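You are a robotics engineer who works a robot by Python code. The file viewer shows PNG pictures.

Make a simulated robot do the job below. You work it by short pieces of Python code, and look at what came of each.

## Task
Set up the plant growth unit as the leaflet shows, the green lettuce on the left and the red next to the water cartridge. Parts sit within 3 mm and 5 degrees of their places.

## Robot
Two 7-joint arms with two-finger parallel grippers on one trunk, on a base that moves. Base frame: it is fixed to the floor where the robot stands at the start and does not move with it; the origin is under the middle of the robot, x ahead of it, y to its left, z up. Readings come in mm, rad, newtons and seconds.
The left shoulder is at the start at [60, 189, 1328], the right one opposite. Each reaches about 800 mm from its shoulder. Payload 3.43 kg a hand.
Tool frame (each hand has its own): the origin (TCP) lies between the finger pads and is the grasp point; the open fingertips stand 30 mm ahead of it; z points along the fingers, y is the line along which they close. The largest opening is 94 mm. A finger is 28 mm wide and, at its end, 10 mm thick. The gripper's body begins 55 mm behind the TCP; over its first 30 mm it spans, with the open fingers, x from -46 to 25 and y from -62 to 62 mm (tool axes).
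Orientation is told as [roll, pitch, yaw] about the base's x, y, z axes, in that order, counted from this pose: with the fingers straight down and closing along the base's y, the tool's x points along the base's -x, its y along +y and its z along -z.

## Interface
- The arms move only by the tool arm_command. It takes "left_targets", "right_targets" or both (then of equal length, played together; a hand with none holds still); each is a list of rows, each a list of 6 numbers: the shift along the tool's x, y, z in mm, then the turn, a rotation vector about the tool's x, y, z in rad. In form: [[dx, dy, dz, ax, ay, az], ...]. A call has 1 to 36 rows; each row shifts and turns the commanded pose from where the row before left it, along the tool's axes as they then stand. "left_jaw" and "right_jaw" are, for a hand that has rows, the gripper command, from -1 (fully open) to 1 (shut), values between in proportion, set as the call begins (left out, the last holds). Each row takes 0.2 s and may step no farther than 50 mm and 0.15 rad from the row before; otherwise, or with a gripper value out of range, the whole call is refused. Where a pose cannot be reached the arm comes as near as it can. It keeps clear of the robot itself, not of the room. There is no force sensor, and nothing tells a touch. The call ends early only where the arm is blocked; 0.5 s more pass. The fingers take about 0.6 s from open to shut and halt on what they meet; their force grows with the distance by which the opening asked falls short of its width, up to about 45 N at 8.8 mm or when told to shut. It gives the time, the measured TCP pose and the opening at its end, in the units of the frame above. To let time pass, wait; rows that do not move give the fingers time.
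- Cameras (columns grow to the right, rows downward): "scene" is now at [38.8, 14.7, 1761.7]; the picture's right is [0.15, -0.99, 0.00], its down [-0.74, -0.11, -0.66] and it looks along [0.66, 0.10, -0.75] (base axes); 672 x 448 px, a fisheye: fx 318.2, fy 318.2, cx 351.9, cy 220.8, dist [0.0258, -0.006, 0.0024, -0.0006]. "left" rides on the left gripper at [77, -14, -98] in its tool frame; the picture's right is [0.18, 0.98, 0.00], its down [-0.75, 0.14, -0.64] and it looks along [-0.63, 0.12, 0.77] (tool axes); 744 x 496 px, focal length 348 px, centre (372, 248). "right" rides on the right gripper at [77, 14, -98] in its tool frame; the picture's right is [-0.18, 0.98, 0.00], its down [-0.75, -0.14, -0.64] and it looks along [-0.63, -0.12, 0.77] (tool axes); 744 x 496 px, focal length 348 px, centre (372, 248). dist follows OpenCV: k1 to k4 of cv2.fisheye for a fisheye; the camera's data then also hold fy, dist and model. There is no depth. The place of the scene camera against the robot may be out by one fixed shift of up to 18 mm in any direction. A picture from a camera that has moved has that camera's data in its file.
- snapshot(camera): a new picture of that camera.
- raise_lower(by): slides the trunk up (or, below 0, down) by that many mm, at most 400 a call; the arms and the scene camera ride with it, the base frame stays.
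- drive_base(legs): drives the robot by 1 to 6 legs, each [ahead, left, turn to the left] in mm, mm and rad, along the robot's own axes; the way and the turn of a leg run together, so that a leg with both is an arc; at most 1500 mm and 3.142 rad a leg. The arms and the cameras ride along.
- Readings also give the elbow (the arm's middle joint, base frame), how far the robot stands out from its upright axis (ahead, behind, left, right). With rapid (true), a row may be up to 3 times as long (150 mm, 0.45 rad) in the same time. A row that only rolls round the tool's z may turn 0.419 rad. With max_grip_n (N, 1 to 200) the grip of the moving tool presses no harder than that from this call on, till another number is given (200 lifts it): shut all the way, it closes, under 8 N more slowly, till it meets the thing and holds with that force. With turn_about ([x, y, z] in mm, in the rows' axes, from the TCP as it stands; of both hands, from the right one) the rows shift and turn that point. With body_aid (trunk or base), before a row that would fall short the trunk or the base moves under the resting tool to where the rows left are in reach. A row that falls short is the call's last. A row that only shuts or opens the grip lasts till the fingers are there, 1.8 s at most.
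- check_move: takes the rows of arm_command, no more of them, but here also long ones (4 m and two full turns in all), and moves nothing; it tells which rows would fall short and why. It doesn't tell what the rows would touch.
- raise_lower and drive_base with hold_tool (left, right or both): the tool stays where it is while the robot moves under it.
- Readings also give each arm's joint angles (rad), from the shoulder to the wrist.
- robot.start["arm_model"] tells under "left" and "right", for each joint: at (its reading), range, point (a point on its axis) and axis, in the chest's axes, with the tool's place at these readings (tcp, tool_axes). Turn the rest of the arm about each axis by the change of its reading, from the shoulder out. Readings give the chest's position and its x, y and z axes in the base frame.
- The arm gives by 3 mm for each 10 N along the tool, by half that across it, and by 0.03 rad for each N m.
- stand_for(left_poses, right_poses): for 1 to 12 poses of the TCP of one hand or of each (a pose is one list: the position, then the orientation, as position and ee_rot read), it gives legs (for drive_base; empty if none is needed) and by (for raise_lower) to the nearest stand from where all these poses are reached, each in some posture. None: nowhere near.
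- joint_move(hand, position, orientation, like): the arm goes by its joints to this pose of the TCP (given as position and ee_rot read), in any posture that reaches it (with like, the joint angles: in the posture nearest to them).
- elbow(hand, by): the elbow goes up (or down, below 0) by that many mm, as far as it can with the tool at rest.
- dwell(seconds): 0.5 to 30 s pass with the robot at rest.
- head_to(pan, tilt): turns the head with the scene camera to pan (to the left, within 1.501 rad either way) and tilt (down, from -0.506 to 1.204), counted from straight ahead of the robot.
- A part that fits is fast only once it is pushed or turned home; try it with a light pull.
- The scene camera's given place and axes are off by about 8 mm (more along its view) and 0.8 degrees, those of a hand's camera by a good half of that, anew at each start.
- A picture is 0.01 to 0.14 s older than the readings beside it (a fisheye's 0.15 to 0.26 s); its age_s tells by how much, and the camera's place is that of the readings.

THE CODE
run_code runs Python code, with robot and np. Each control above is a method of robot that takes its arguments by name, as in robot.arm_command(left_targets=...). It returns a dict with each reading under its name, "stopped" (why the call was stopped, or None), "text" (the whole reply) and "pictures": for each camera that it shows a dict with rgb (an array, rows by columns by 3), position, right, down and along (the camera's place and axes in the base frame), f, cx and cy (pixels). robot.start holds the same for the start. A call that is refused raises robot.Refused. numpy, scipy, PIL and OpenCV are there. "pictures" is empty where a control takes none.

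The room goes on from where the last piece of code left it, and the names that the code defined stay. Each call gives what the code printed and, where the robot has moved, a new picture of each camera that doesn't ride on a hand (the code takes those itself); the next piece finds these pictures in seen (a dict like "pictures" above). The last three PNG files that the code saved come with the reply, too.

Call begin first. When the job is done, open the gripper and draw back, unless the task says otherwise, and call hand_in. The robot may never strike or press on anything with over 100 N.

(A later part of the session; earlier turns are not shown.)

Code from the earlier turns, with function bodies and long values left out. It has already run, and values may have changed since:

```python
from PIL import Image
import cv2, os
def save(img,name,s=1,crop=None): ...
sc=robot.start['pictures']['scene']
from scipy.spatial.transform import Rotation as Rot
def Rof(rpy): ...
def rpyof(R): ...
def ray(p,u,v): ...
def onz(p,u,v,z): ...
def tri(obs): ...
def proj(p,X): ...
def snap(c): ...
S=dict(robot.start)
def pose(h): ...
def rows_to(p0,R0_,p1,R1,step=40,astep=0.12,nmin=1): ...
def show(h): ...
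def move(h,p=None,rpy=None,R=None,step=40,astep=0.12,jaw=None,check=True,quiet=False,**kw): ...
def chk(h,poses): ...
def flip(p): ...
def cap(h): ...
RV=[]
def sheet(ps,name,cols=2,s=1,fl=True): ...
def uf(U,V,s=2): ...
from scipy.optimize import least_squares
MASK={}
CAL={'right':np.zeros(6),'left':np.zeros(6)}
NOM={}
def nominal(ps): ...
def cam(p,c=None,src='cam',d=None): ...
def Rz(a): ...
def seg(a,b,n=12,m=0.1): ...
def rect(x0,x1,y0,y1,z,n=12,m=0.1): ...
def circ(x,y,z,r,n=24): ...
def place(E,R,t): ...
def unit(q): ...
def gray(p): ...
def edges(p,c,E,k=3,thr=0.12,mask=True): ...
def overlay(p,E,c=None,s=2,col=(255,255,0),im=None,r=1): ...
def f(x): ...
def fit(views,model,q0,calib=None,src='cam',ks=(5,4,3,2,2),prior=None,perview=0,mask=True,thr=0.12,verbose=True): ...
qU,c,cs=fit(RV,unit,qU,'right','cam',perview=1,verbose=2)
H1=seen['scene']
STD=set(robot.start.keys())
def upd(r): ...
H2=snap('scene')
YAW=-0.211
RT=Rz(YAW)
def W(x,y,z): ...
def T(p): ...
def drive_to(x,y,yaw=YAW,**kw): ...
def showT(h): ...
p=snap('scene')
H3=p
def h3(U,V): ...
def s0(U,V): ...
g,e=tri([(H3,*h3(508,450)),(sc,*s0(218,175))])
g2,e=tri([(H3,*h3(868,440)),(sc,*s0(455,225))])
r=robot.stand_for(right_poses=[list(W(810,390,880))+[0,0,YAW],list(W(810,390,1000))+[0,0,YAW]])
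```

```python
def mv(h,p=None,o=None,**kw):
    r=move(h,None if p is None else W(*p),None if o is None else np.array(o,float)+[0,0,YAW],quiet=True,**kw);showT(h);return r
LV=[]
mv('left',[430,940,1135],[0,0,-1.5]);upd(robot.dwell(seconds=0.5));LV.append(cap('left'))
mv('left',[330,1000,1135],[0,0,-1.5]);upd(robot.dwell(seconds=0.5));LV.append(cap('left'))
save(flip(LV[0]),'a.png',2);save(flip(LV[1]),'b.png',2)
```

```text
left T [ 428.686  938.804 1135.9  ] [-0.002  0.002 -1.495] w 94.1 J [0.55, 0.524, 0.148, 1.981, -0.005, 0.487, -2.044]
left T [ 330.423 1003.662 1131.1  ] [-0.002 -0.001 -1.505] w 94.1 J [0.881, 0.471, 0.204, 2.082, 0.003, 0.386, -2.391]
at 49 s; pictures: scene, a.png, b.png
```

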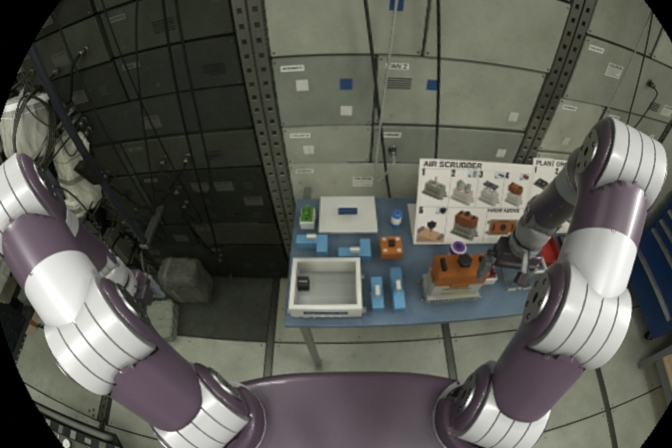

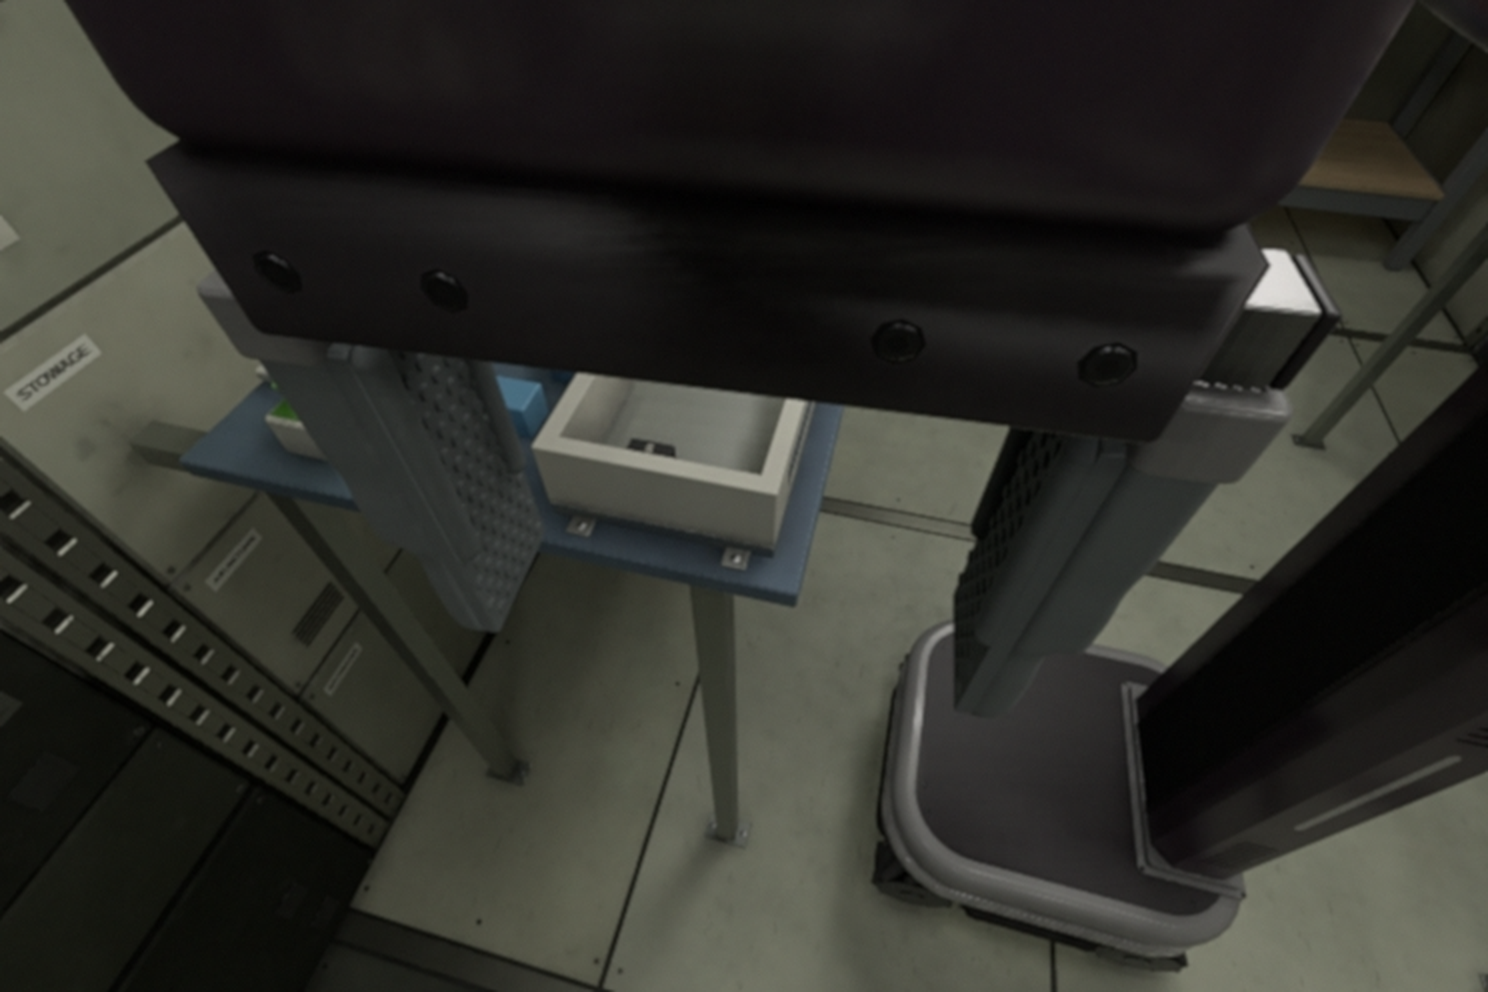

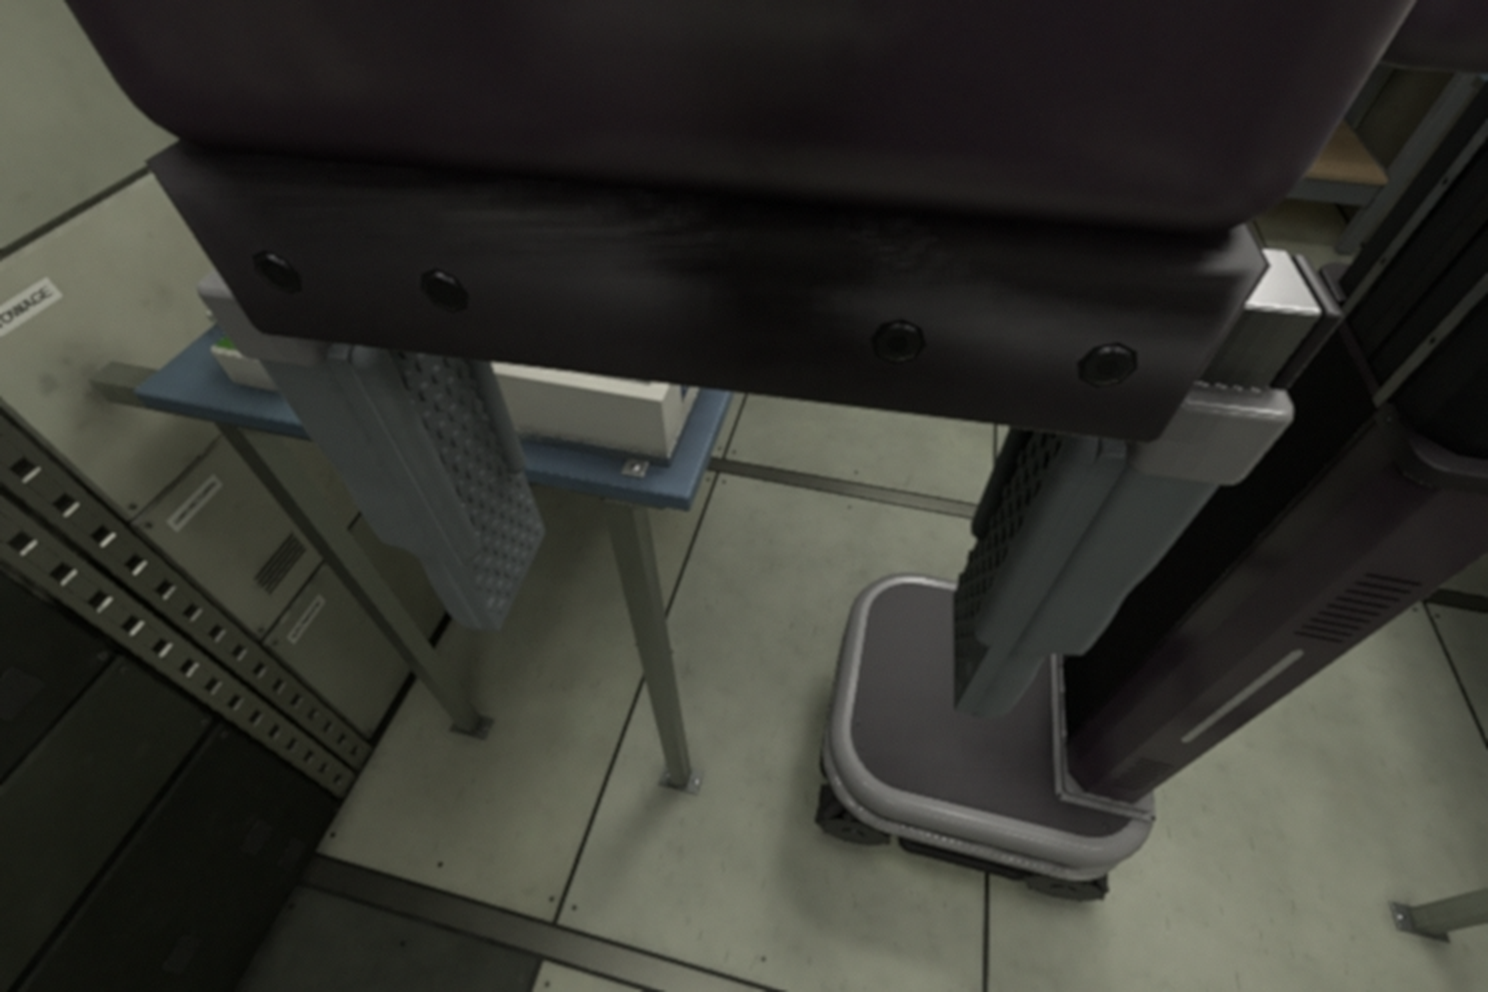

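```python
NOM['left']=nominal(LV)
for n,a,b in [('leg',(727,830),(680,780)),('col',(1140,868),(1057,798)),('colback',(1243,895),(1155,818)),('tabcorner',(797,592),(690,498)),('wheelF',(875,878),(817,818)),('wheelB',(1186,963),(1107,893)),('boxtop',(778,490),(660,403))]:
    x,e=tri([(LV[0],*uf(*a)),(LV[1],*uf(*b))]);print(n,T(x),e)
for uv in [(885,800),(900,680),(930,885),(1050,925),(1200,945),(930,630)]: print(T(onz(LV[0],*uf(*uv),190)))
```

```text
leg [513.385 720.021 -14.439] [0.609 0.609]
col [-31.826 688.478 244.371] [1.207 1.207]
colback [-154.339  685.964  247.413] [1.582 1.582]
tabcorner [439.854 746.918 805.065] [0.148 0.148]
wheelF [274.338 746.89   72.036] [0.032 0.032]
wheelB [-155.573  743.211   79.781] [1.206 1.206]
boxtop [463.732 725.075 884.272] [2.33 2.33]
[288.173 670.927 190.   ]
[288.959 481.48  190.   ]
[215.984 763.478 190.   ]
[ 61.915 769.748 190.   ]
[-122.302  743.152  190.   ]
[250.665 378.332 190.   ]
at 49 s; pictures: none, as the robot has not moved
```

```python
mv('left',[430,800,1135],[0,0,0])
drive_to(60,420);drive_to(285,420)
showT('left');showT('right')
p=snap('scene');H4=p;save(p['rgb'],'a.png',4,(180,130,540,370))
```

```text
left T [ 430.     797.546 1139.2  ] [ 0.004 -0.004 -0.002] w 94.1 J [0.157, 0.396, 0.241, 2.142, -0.005, 0.36, -0.157]
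base [ 60.251 422.489] -0.205 [424.0, 259.0, 299.0, 425.0]
base [275.996 419.815] -0.2 [424.0, 262.0, 300.0, 424.0]
left T [ 647.13   662.834 1138.6  ] [ 0.004 -0.002  0.006] w 94.1 J [0.157, 0.396, 0.241, 2.142, -0.005, 0.358, -0.157]
right T [ 652.305   64.753 1129.7  ] [ 0.     0.002 -0.187] w 94.0 J [0.506, 0.499, 0.227, 1.981, -0.003, 0.435, -0.302]
at 57 s; pictures: scene, a.png
```

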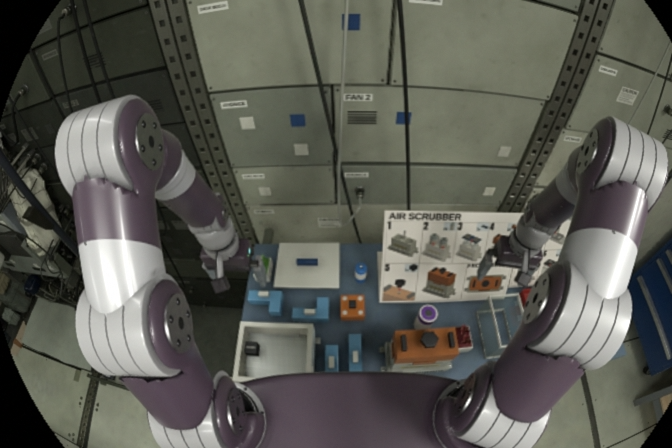

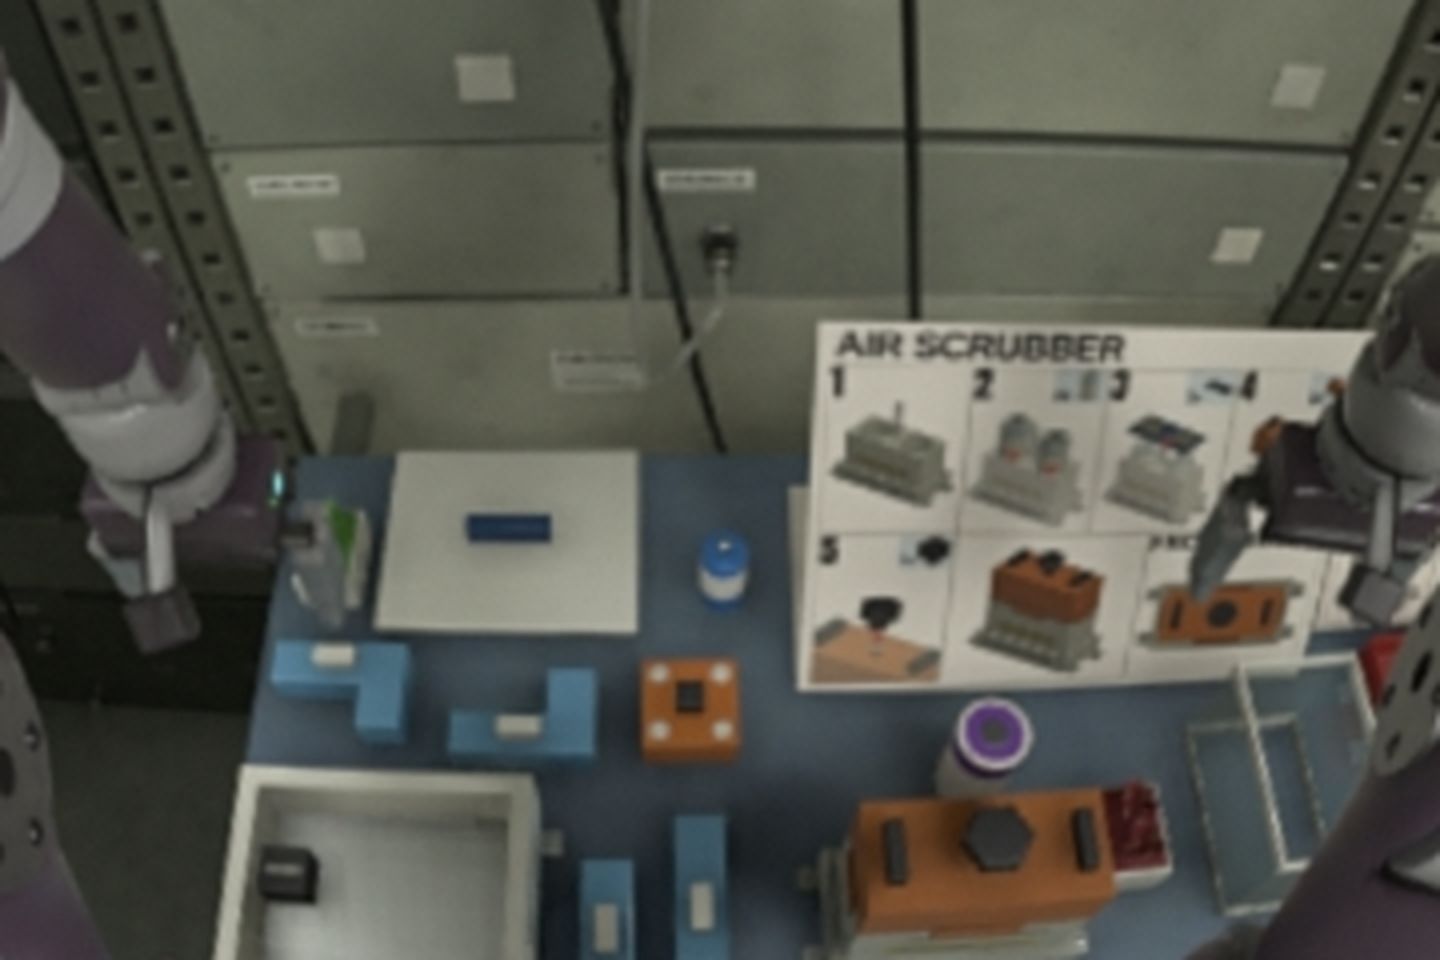

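```python
def chkT(h,poses):
    return chk(h,[(W(*p),np.array(o,float)+[0,0,YAW]) for p,o in poses])
chkT('left',[([740,450,1020],[0,0,0]),([800,720,1000],[0,0,0]),([830,722,850],[0,0,0])])
def look(h,p=None,o=None,**kw):
    if p is not None or o is not None: mv(h,p,o,**kw)
    upd(robot.dwell(seconds=0.5));return cap(h)
LC=[look('left',[730,440,1020],[0,0,0])]
LG=[look('left',[800,715,990],[0,0,0])]
save(flip(LC[0]),'a.png',2);save(flip(LG[0]),'b.png',2)
```

```text
every row is in reach
left T [ 730.166  438.448 1020.8  ] [ 0.001  0.002 -0.001] w 94.1 J [-0.424, 0.932, 0.216, 1.574, -0.002, 0.421, 0.414]
left T [801.257 717.22  989.   ] [-0.001  0.002 -0.003] w 94.1 J [0.216, 1.127, 0.168, 1.302, 0.0, 0.545, -0.229]
at 63 s; pictures: scene, a.png, b.png
```

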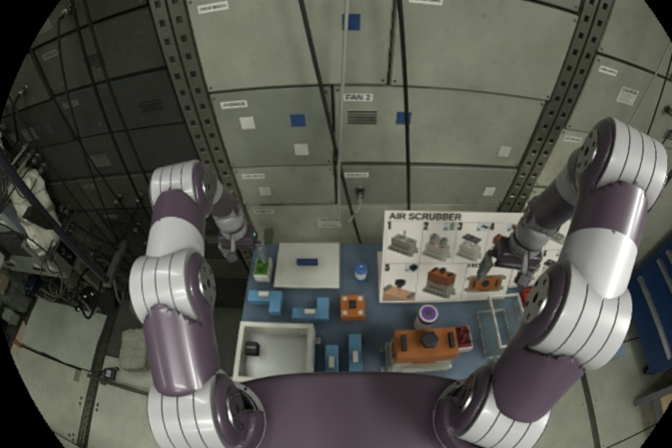

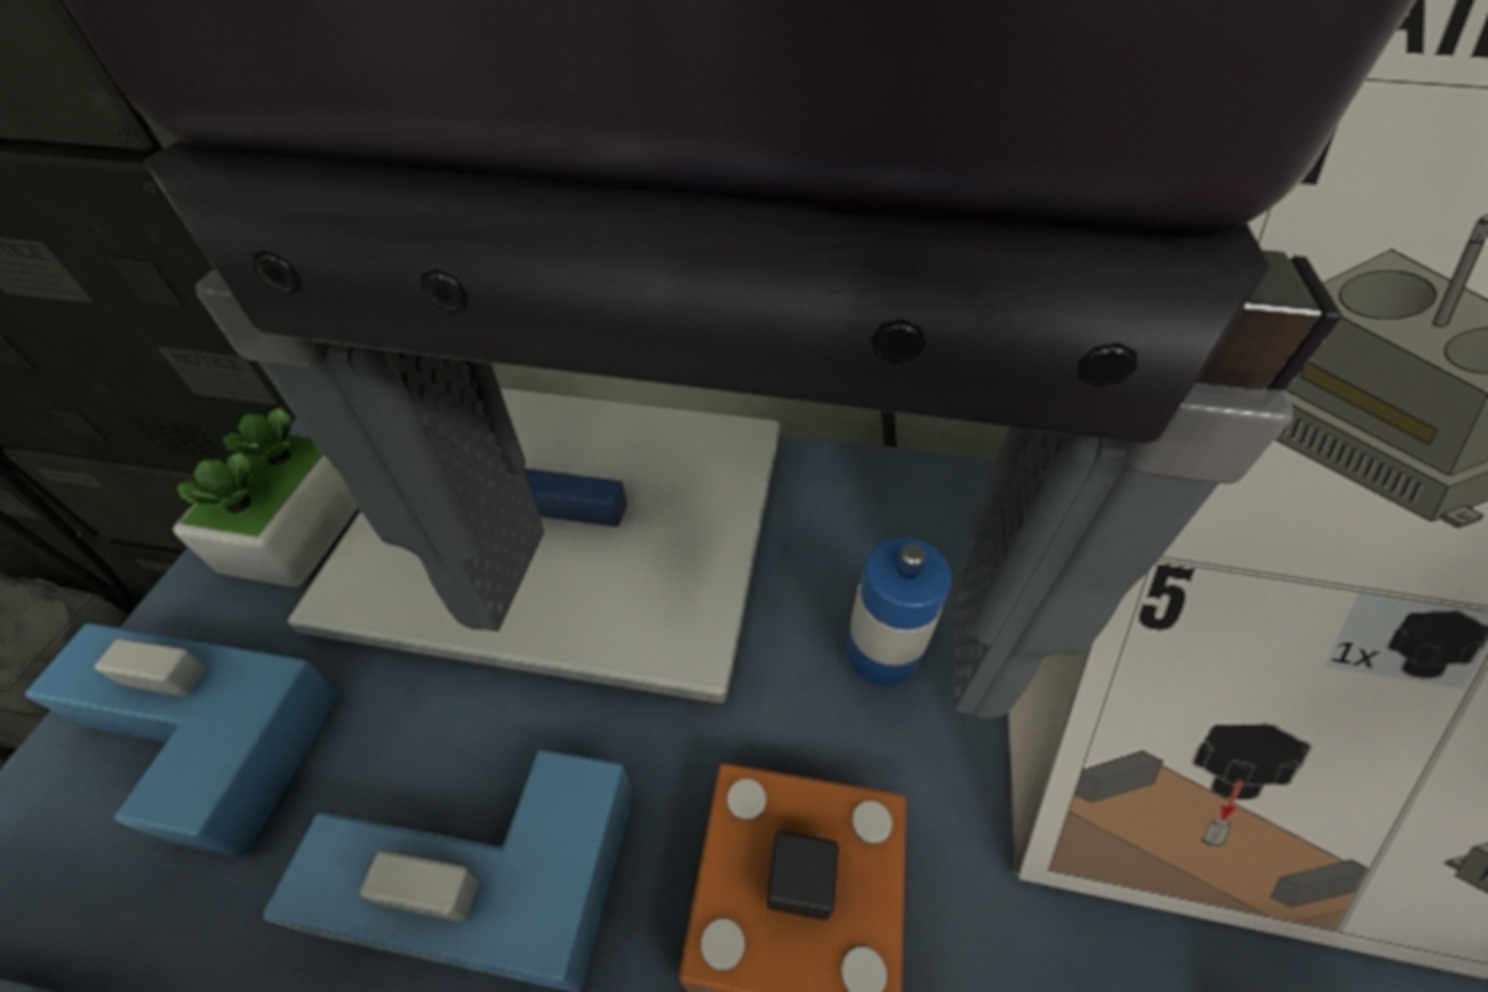

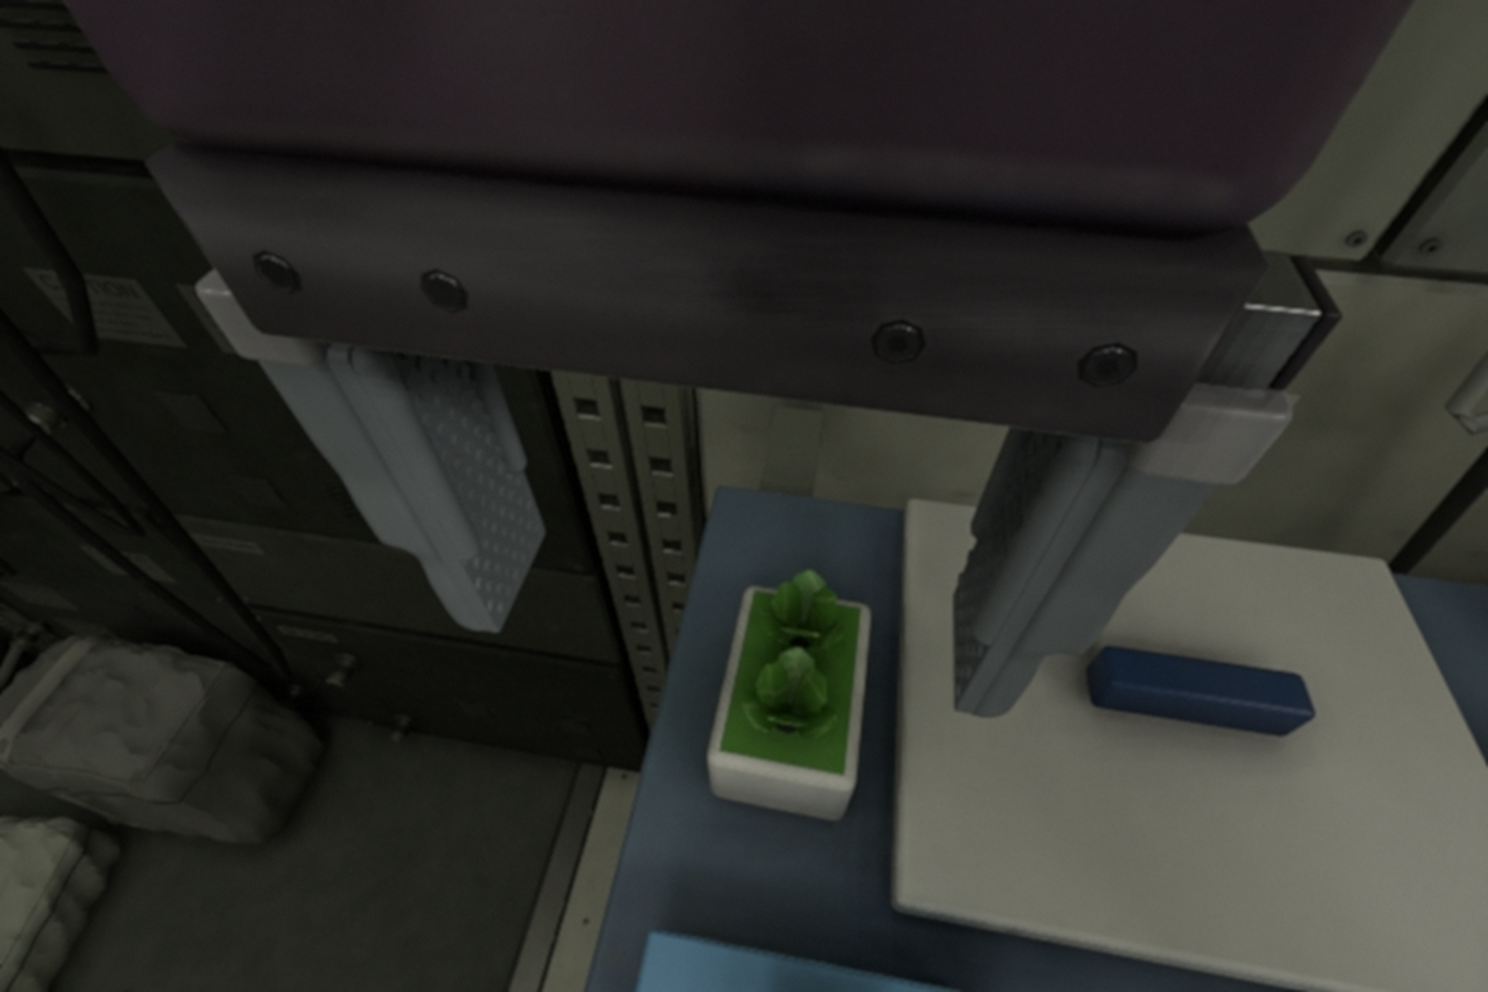

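```python
LG.append(look('left',[820,730,980],[0,0,-1.2]))
LG.append(look('left',[825,705,980],[0,0,1.2]))
LG.append(look('left',[815,715,950],[0,0,0.3]))
LO=[]
LO.append(look('left',[680,470,1000],[0,0,-0.3]))
LO.append(look('left',[690,470,980],[0,0,-1.4]))
LO.append(look('left',[700,460,990],[0,0,-2.3]))
LO.append(look('left',[680,430,950],[0,0,0.0]))
LO.append(look('left',[690,450,1040],[0,0,0.9]))
sheet(LG,'a.png');sheet(LO+LC,'b.png')
```

```text
left T [818.119 730.649 979.7  ] [ 0.001  0.001 -1.196] w 94.1 J [0.232, 1.208, 0.147, 1.18, -0.002, 0.607, -1.436]
left T [825.478 702.977 981.   ] [-0.001  0.     1.193] w 94.1 J [0.182, 1.196, 0.175, 1.154, 0.003, 0.614, 0.997]
left T [813.012 715.34  948.9  ] [-0.003 -0.003  0.308] w 94.1 J [0.209, 1.25, 0.206, 1.124, 0.005, 0.555, 0.08]
left T [ 679.261  472.236 1000.7  ] [-0.005  0.004 -0.305] w 94.1 J [-0.393, 0.833, 0.372, 1.728, 0.016, 0.209, 0.058]
left T [692.566 471.711 979.   ] [ 0.002  0.003 -1.401] w 94.1 J [-0.387, 0.908, 0.374, 1.642, -0.024, 0.216, -1.002]
left T [697.307 457.693 991.1  ] [ 0.001  0.006 -2.302] w 94.1 J [-0.41, 0.895, 0.358, 1.625, -0.016, 0.258, -1.888]
left T [682.071 431.42  952.   ] [ 0.001 -0.001 -0.001] w 94.1 J [-0.49, 1.021, 0.339, 1.573, -0.003, 0.208, 0.482]
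left T [ 689.232  448.6   1038.7  ] [-0.005  0.002  0.899] w 94.1 J [-0.438, 0.77, 0.314, 1.738, 0.007, 0.314, 1.319]
at 89 s; pictures: scene, a.png, b.png
```

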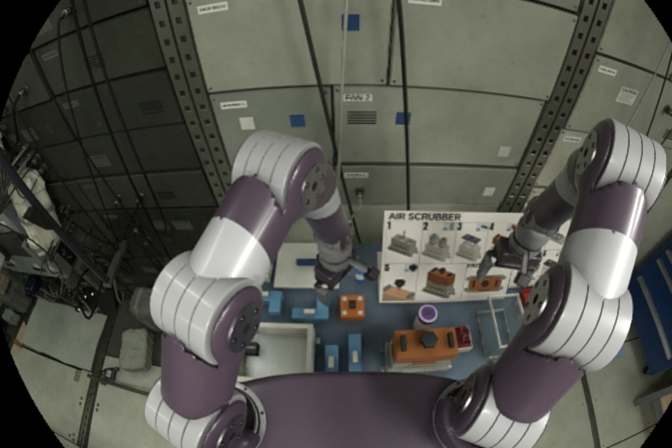

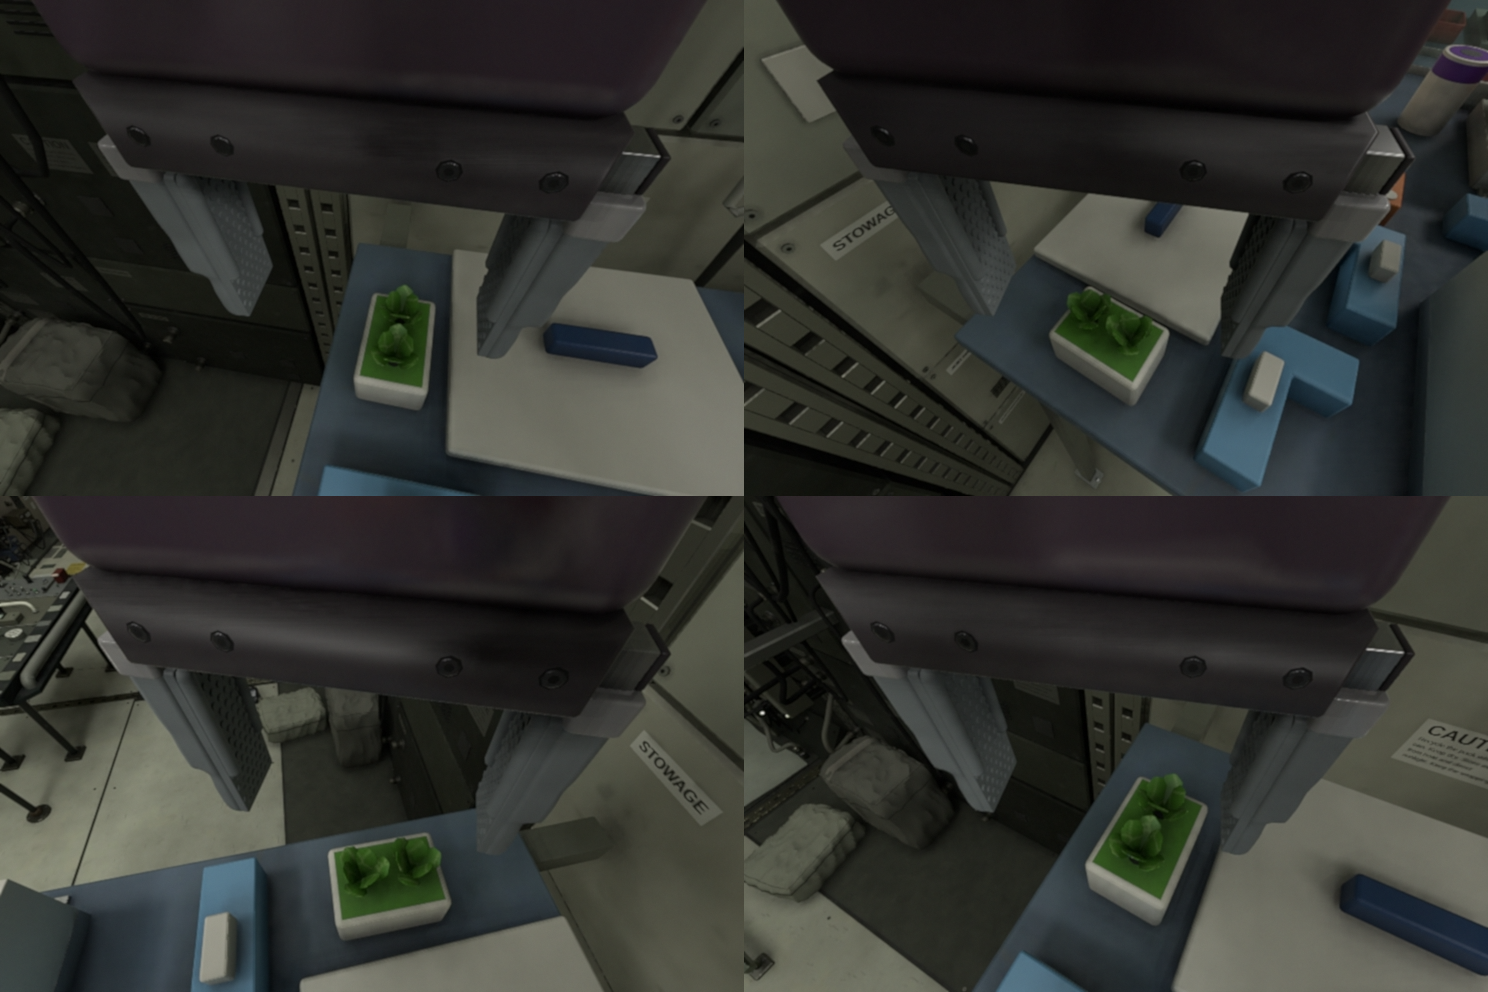

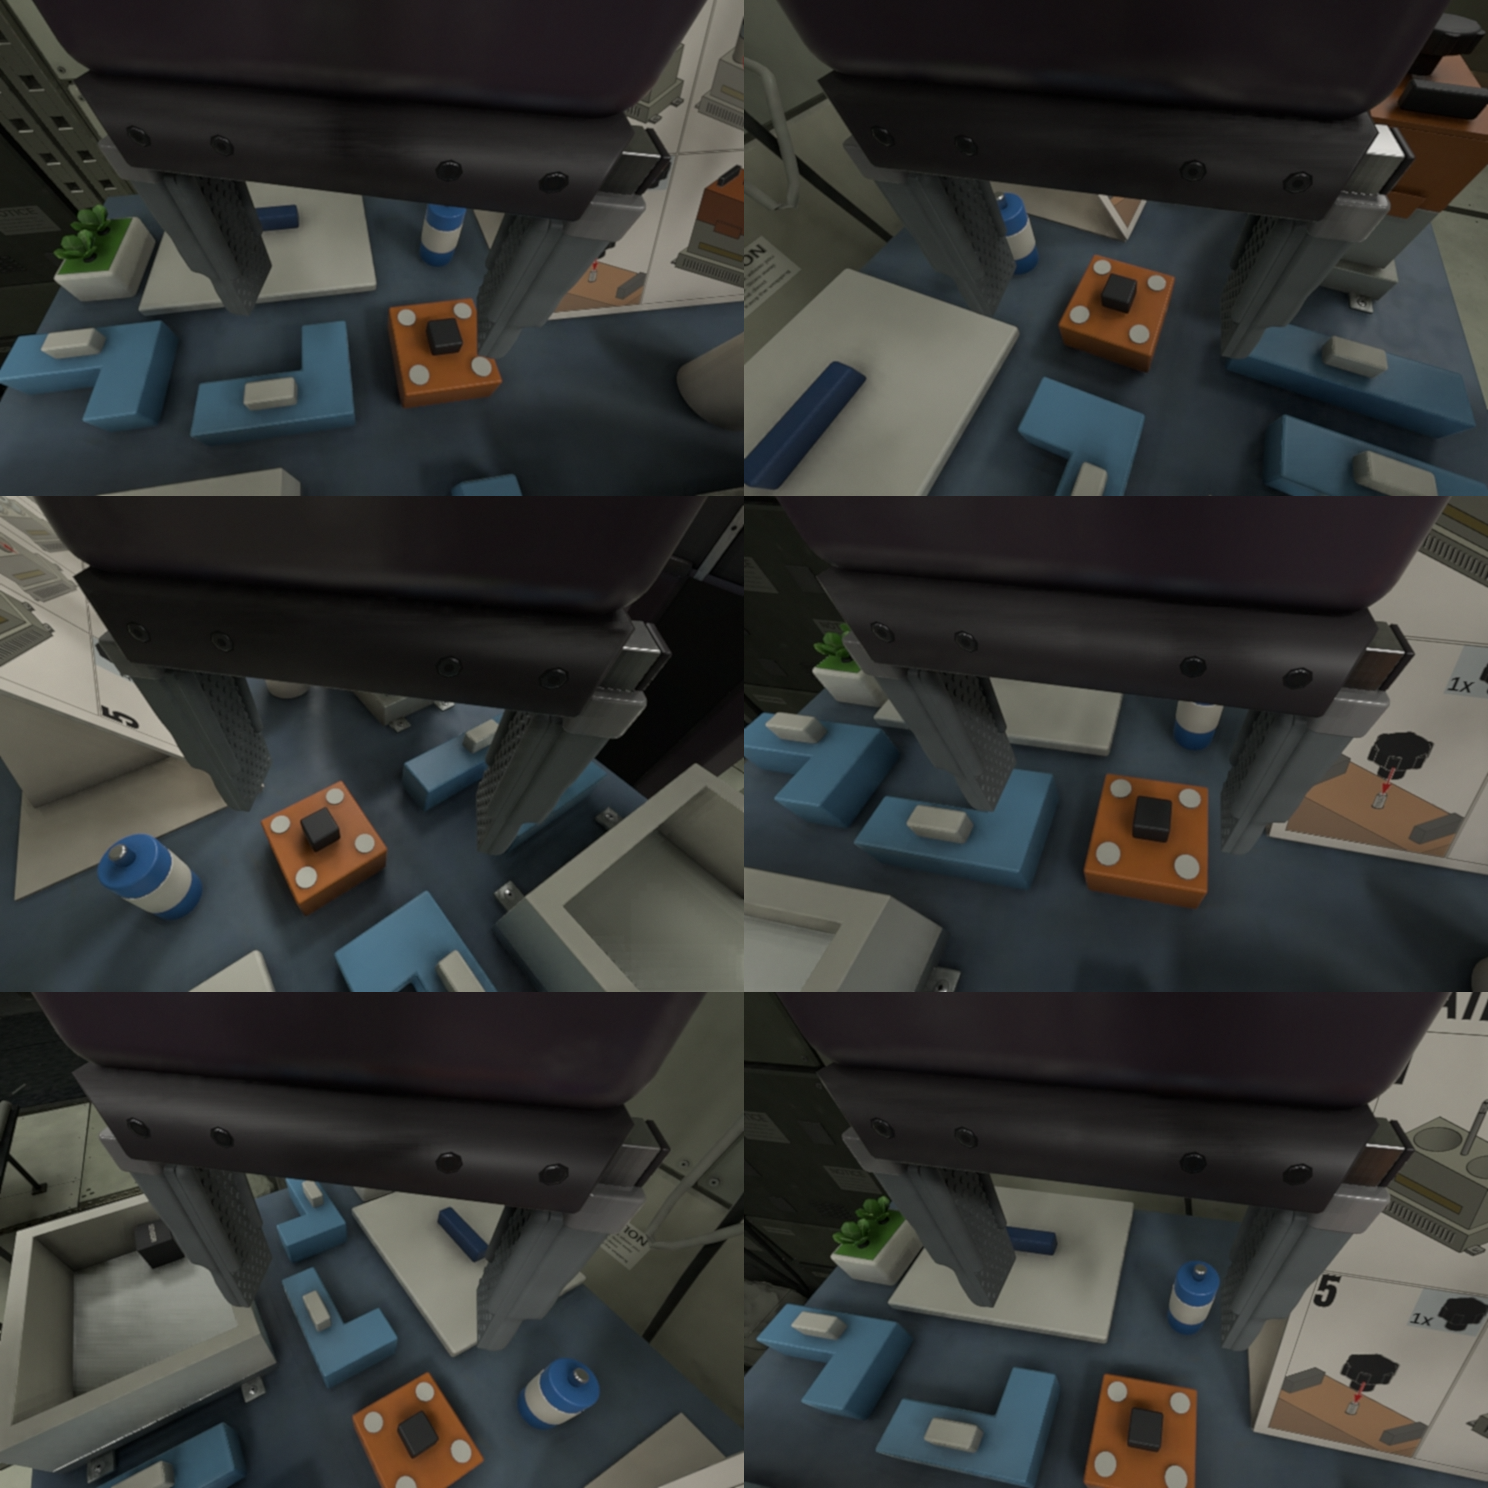

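```python
m=np.zeros((992,1488),np.uint8)
for poly in [[(60,0),(1420,0),(1260,230),(1340,320),(1290,400),(1240,485),(1160,442),(260,335),(197,290),(150,160)],[(197,290),(245,360),(380,545),(420,560),(460,625),(500,632),(545,535),(525,465),(490,360)],[(1008,425),(972,530),(953,595),(955,712),(1005,717),(1045,660),(1090,652),(1215,485),(1290,400)]]:
    cv2.fillPoly(m,[np.array(poly,np.int32)],1)
MASK['left']=cv2.dilate(m,np.ones((17,17),np.uint8))[::2,::2][::-1,::-1].astype(bool)
NOM['left']=nominal(LV+LO+LG+LC);print(NOM['left'][0],NOM['right'][0])
_cam=cam
def cam(p,c=None,src='avg',d=None):
    c=CAL[p['hand']] if c is None else c
    if 'base' not in p:
        Ra=Rot.from_matrix(np.stack([p['right'],p['down'],p['along']],1));oa=np.array(p['position'],float)
        t,R=NOM[p['hand']];Rb=Rot.from_matrix(p['R']@R);ob=p['tcp']+p['R']@t
        p['base']=dict(cam=(oa,Ra.as_matrix()),tcp=(ob,Rb.as_matrix()),avg=((oa+ob)/2,Rot.concatenate([Ra,Rb]).mean().as_matrix()))
    o,Rc=p['base'][src]
    o=o+Rc@c[:3];Rc=Rc@Rot.from_rotvec(c[3:6]).as_matrix()
    if d is not None:
        o=o+d[:3];Rc=Rot.from_rotvec(d[3:]).as_matrix()@Rc
    return dict(position=o,right=Rc[:,0],down=Rc[:,1],along=Rc[:,2],f=p['f'],cx=p['cx']-.5,cy=p['cy']-.5)
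def pba(OB,hand,src='avg'):
    keys=sorted({k for p,D_,s in OB for k in D_})
    X={k:tri([(cam(p),*uf(*D_[k],s)) for p,D_,s in OB if k in D_])[0] for k in keys}
    def f(x):
        r=[]
        for p,D_,s in OB:
            c=cam(p,x[:6],src)
            for k in D_: r+=list(proj(c,x[6+3*keys.index(k):9+3*keys.index(k)])[0]-uf(*D_[k],s))
        return np.r_[r,x[:3]/4,x[3:6]/0.008]
    o=least_squares(f,np.r_[CAL[hand],np.ravel([X[k] for k in keys])]);print(o.x[:6],np.std(o.fun))
    return o.x[:6],dict(zip(keys,o.x[6:].reshape(-1,3)))
def sh(D_,i): return {k:(u-744*(i%2),v-496*(i//2)) for k,(u,v) in D_.items()}
OB=[(LO[0],sh(dict(BL=(406,317),BR=(462,311),FL=(419,374),FR=(481,366)),0),1),
(LO[1],sh(dict(BL=(1081,314),BR=(1101,267),FL=(1139,333),FR=(1156,283)),1),1),
(LO[2],sh(dict(BL=(306,877),BR=(280,824),FL=(364,843),FR=(334,796),nz=(119,852)),2),1),
(LO[3],sh(dict(BL=(1120,788),BR=(1190,798),FL=(1108,853),FR=(1186,867)),3),1),
(LO[4],sh(dict(BL=(424,1391),BR=(460,1451),FL=(373,1421),nz=(580,1374)),4),1),
(LC[0],dict(BL=(746,799),BR=(872,821),FL=(722,944),FR=(864,970),nz=(912,554)),2),
(LG[0],dict(gFL=(722,751),gFR=(843,773),gBL=(755,591),gBR=(860,608)),2),
(LG[1],sh(dict(gFL=(1132,381),gFR=(1163,335),gBL=(1056,333)),1),1),
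(LG[2],sh(dict(gFL=(333,850),gFR=(343,919),gBR=(443,896)),2),1),
(LG[3],sh(dict(gFL=(1094,861),gFR=(1163,895),gBR=(1201,801)),3),1)]
cL,XL=pba(OB,'left');CAL['left']=cL
for k in XL: print(k,T(XL[k]))
```

```text
[ 76.646 -14.145 -98.879] [ 77.443  14.586 -97.831]
[-1.734 -0.307 -1.803 -0.005 -0.004  0.001] 0.9356401628493051
BL [731.893 434.38  852.068]
BR [732.833 387.856 851.082]
FL [686.096 433.922 851.927]
FR [686.796 387.68  850.951]
gBL [869.674 723.39  854.746]
gBR [867.665 681.736 861.142]
gFL [806.147 723.795 855.715]
gFR [806.838 682.218 852.774]
nz [818.587 384.517 899.836]
at 89 s; pictures: none, as the robot has not moved
```

```python
def TW(E): return place(E,RT,np.zeros(3))
def leftscene(q):
    ox,oy,oyaw,oz,oa,orad, gx,gy,gyaw,gz,ga,gb=q
    E=np.vstack([circ(sx*oa,sy*oa,oz,orad,16) for sx in(-1,1) for sy in(-1,1)])
    G=np.vstack(rect(-ga,ga,-gb,gb,gz,14,0.06))
    return TW(np.vstack([place(E,Rz(oyaw),[ox,oy,0]),place(G,Rz(gyaw),[gx,gy,0])]))
q0=[709.4,411,0.0,851.5,23.1,6.8, 837.5,702.8,0,855,31.5,21]
qL,cL,cs=fit(LO+LC+LG,leftscene,q0,'left','avg',ks=(4,3,3,2,2),perview=0.8,verbose=2)
CAL['left']=cL.copy()
Image.fromarray(overlay(LG[3],leftscene(qL),cs[9])).save('a.png')
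qU,cR,cs=fit(RV,unit,qU,'right','avg',ks=(3,3,2,2),perview=0.8,verbose=2);CAL['right']=cR.copy()
print(T([qU[0],qU[1],0]))
```

```text
n [106, 64, 64, 83, 54, 94, 53, 53, 54, 52] med [0.106 0.059 0.099 0.061 0.06  0.081 0.117 0.095 0.094 0.07 ]
q [709.248 410.98    0.007 852.102  22.922   7.101 837.897 702.497  -0.013 855.68   31.792  20.836]
sd [0.245 0.267 0.001 3.899 0.067 0.026 0.28  0.257 0.002 3.867 0.074 0.051]
cal [-2.867  0.648  0.59 ] [ 0.512 -1.387  3.069] sd [0.423 2.479 2.964] [1.576 1.509 1.226]
[[ 0.038  0.008  0.295  0.218 -0.639  0.26 ]
 [-0.212 -0.232  0.358 -0.487  0.163  0.038]
 [ 0.424  0.115 -0.075  0.093 -0.456 -0.063]
 [-0.034 -0.334 -0.375 -0.788  0.499 -0.98 ]
 [ 0.178  0.108 -0.087  0.101 -0.161  0.051]
 [-0.401  0.33  -0.219  0.236  0.524  0.943]
 [-0.346 -0.034  0.423 -0.102  0.03  -0.069]
 [-0.067 -0.27   0.14  -0.239  0.024 -0.155]
 [-0.071 -0.036 -0.158 -0.095  0.138 -0.054]
 [ 0.49   0.346 -0.302  0.348 -0.066 -0.002]]
n [186, 166, 155, 122, 136, 93, 181, 183, 180] med [0.209 0.212 0.132 0.19  0.151 0.218 0.218 0.181 0.175]
q [ 473.001 -321.814   -0.21   859.07    45.962   74.276   37.289   26.189   39.291  838.02    56.297 -135.717   80.       0.37  -112.856  850.446
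   12.264]
sd [ 0.311  0.313  0.003  0.991  0.231  0.372  0.187  0.132  0.197  1.055  0.313  0.682 20.     0.096  0.566  1.018  0.068]
cal [-6.768  0.831 -1.458] [-4.34   2.556  3.303] sd [0.397 0.835 1.283] [0.95  2.386 2.526]
[[ 0.075  0.337 -0.547 -0.142  0.346  0.008]
 [ 0.025 -0.073  0.151 -0.292  0.105  0.577]
 [-0.076 -0.625 -0.004 -0.618  0.116 -0.32 ]
 [-0.044  0.212  0.078  0.64   0.047 -0.266]
 [-0.032  0.187  0.087 -0.241 -0.145  0.564]
 [-0.153  0.021 -0.365  0.306  0.14  -0.107]
 [ 0.038 -0.043  0.551 -0.04  -0.191 -0.341]
 [-0.13  -0.484  0.353  0.16  -0.044 -0.378]
 [ 0.298  0.467 -0.302  0.818 -0.185  0.204]]
[ 529.911 -215.613    0.   ]
at 89 s; pictures: a.png
```

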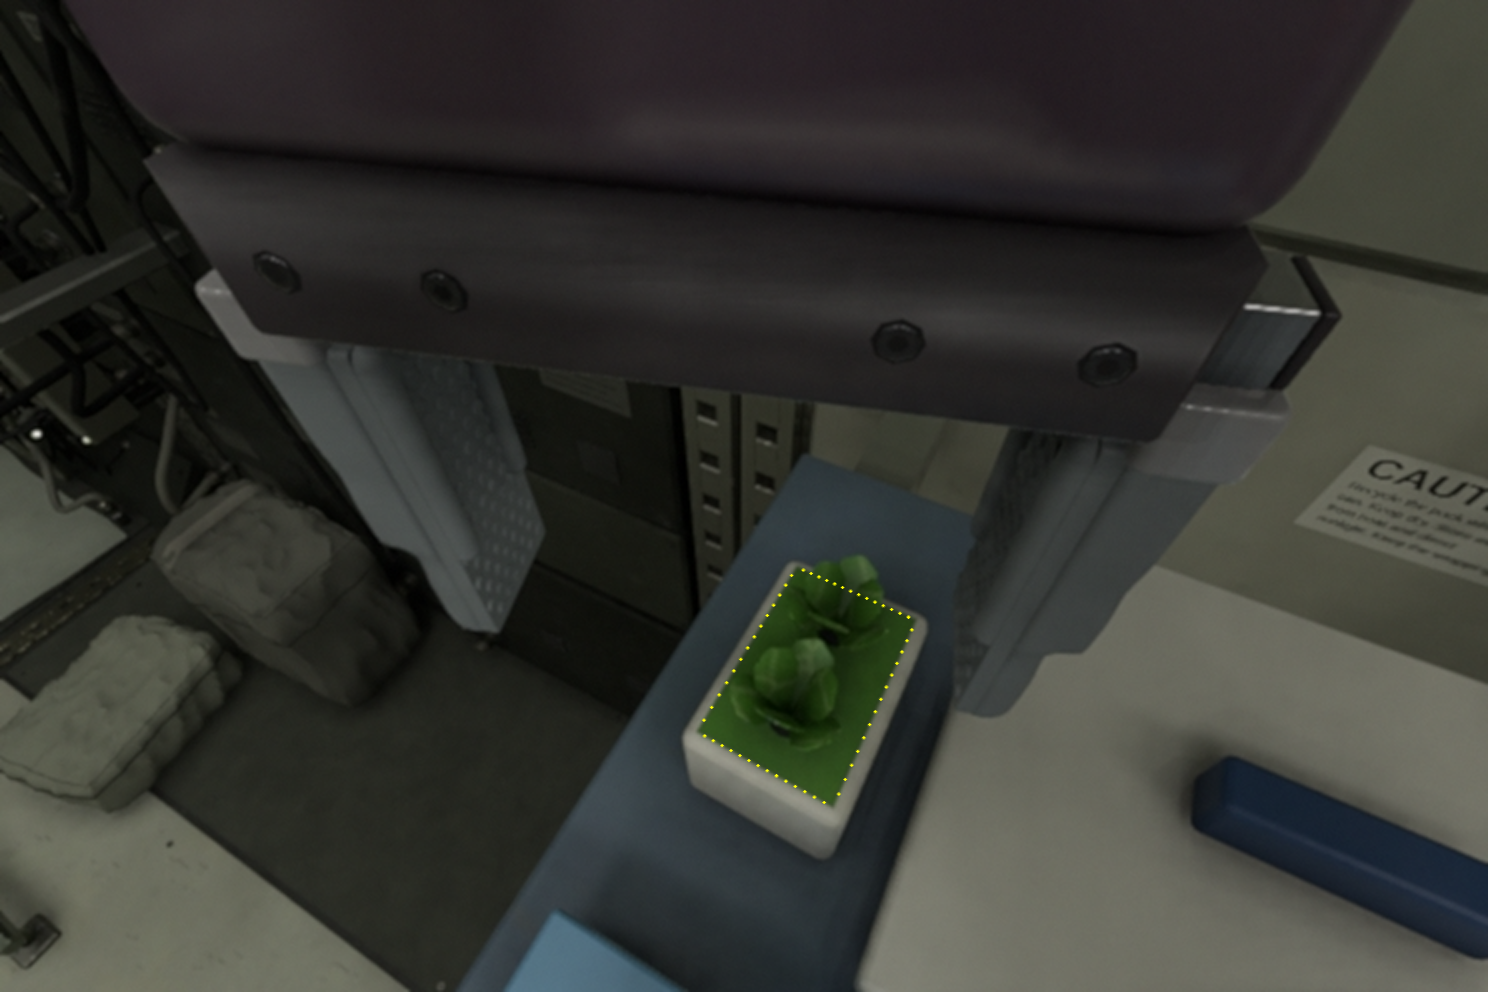

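```python
def toolcam(h,c=None):
    c=CAL[h] if c is None else c
    t,R=NOM[h];o=t+R@c[:3];Rc=R@Rot.from_rotvec(c[3:]).as_matrix()
    return dict(position=o,right=Rc[:,0],down=Rc[:,1],along=Rc[:,2],f=347.6,cx=371.5,cy=247.5)
def ony(c,u,v,y,ax=1):
    o,d=ray(c,u,v);return o+d*(y-o[ax])/d[ax]
for h,pts in dict(left=[(499,629,47),(544,532,47),(957,709,-47),(954,598,-47)],right=[(480,703,47),(488,580,47),(954,620,-47),(912,525,-47)]).items():
    c=toolcam(h);print(h,c['position'])
    for U,V,y in pts: print(ony(c,*uf(U,V),y),ony(c,*uf(U,V),30,2))
for a,b in zip([(277,272),(444,289),(898,341),(1108,365)],[(236,324),(463,300),(956,249),(1137,231)]):
    print(tri([(toolcam('left'),*uf(*a)),(toolcam('right'),*uf(*b))]))
ml=np.mean([flip(p) for p in LO+LC+LG],0);mr=np.mean([flip(p) for p in RV],0)
save(np.clip(ml*2,0,255).astype(np.uint8),'a.png',4,(180,200,560,380));save(np.clip(mr*2,0,255).astype(np.uint8),'b.png',4,(180,200,560,380))
```

```text
left [ 75.258 -16.802 -98.842]
[13.478 47.    31.206] [14.051 46.408 30.   ]
[-12.555  47.     31.376] [-11.626  46.326  30.   ]
[ 14.819 -47.     29.246] [ 14.463 -47.178  30.   ]
[-11.048 -47.     30.589] [-10.656 -46.863  30.   ]
right [ 78.987   7.989 -99.48 ]
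[16.29  47.    25.021] [13.782 48.56  30.   ]
[-11.955  47.     25.571] [-15.176  48.382  30.   ]
[ 16.074 -47.     25.375] [ 13.743 -49.037  30.   ]
[ -9.028 -47.     25.609] [-12.117 -48.93   30.   ]
(array([ 19.984,  43.018, -60.062]), array([1.95, 1.95]))
(array([ 22.121,  22.669, -61.585]), array([1.728, 1.728]))
(array([ 29.089, -20.387, -66.153]), array([1.366, 1.366]))
(array([ 31.986, -34.86 , -68.035]), array([1.192, 1.192]))
at 89 s; pictures: a.png, b.png
```

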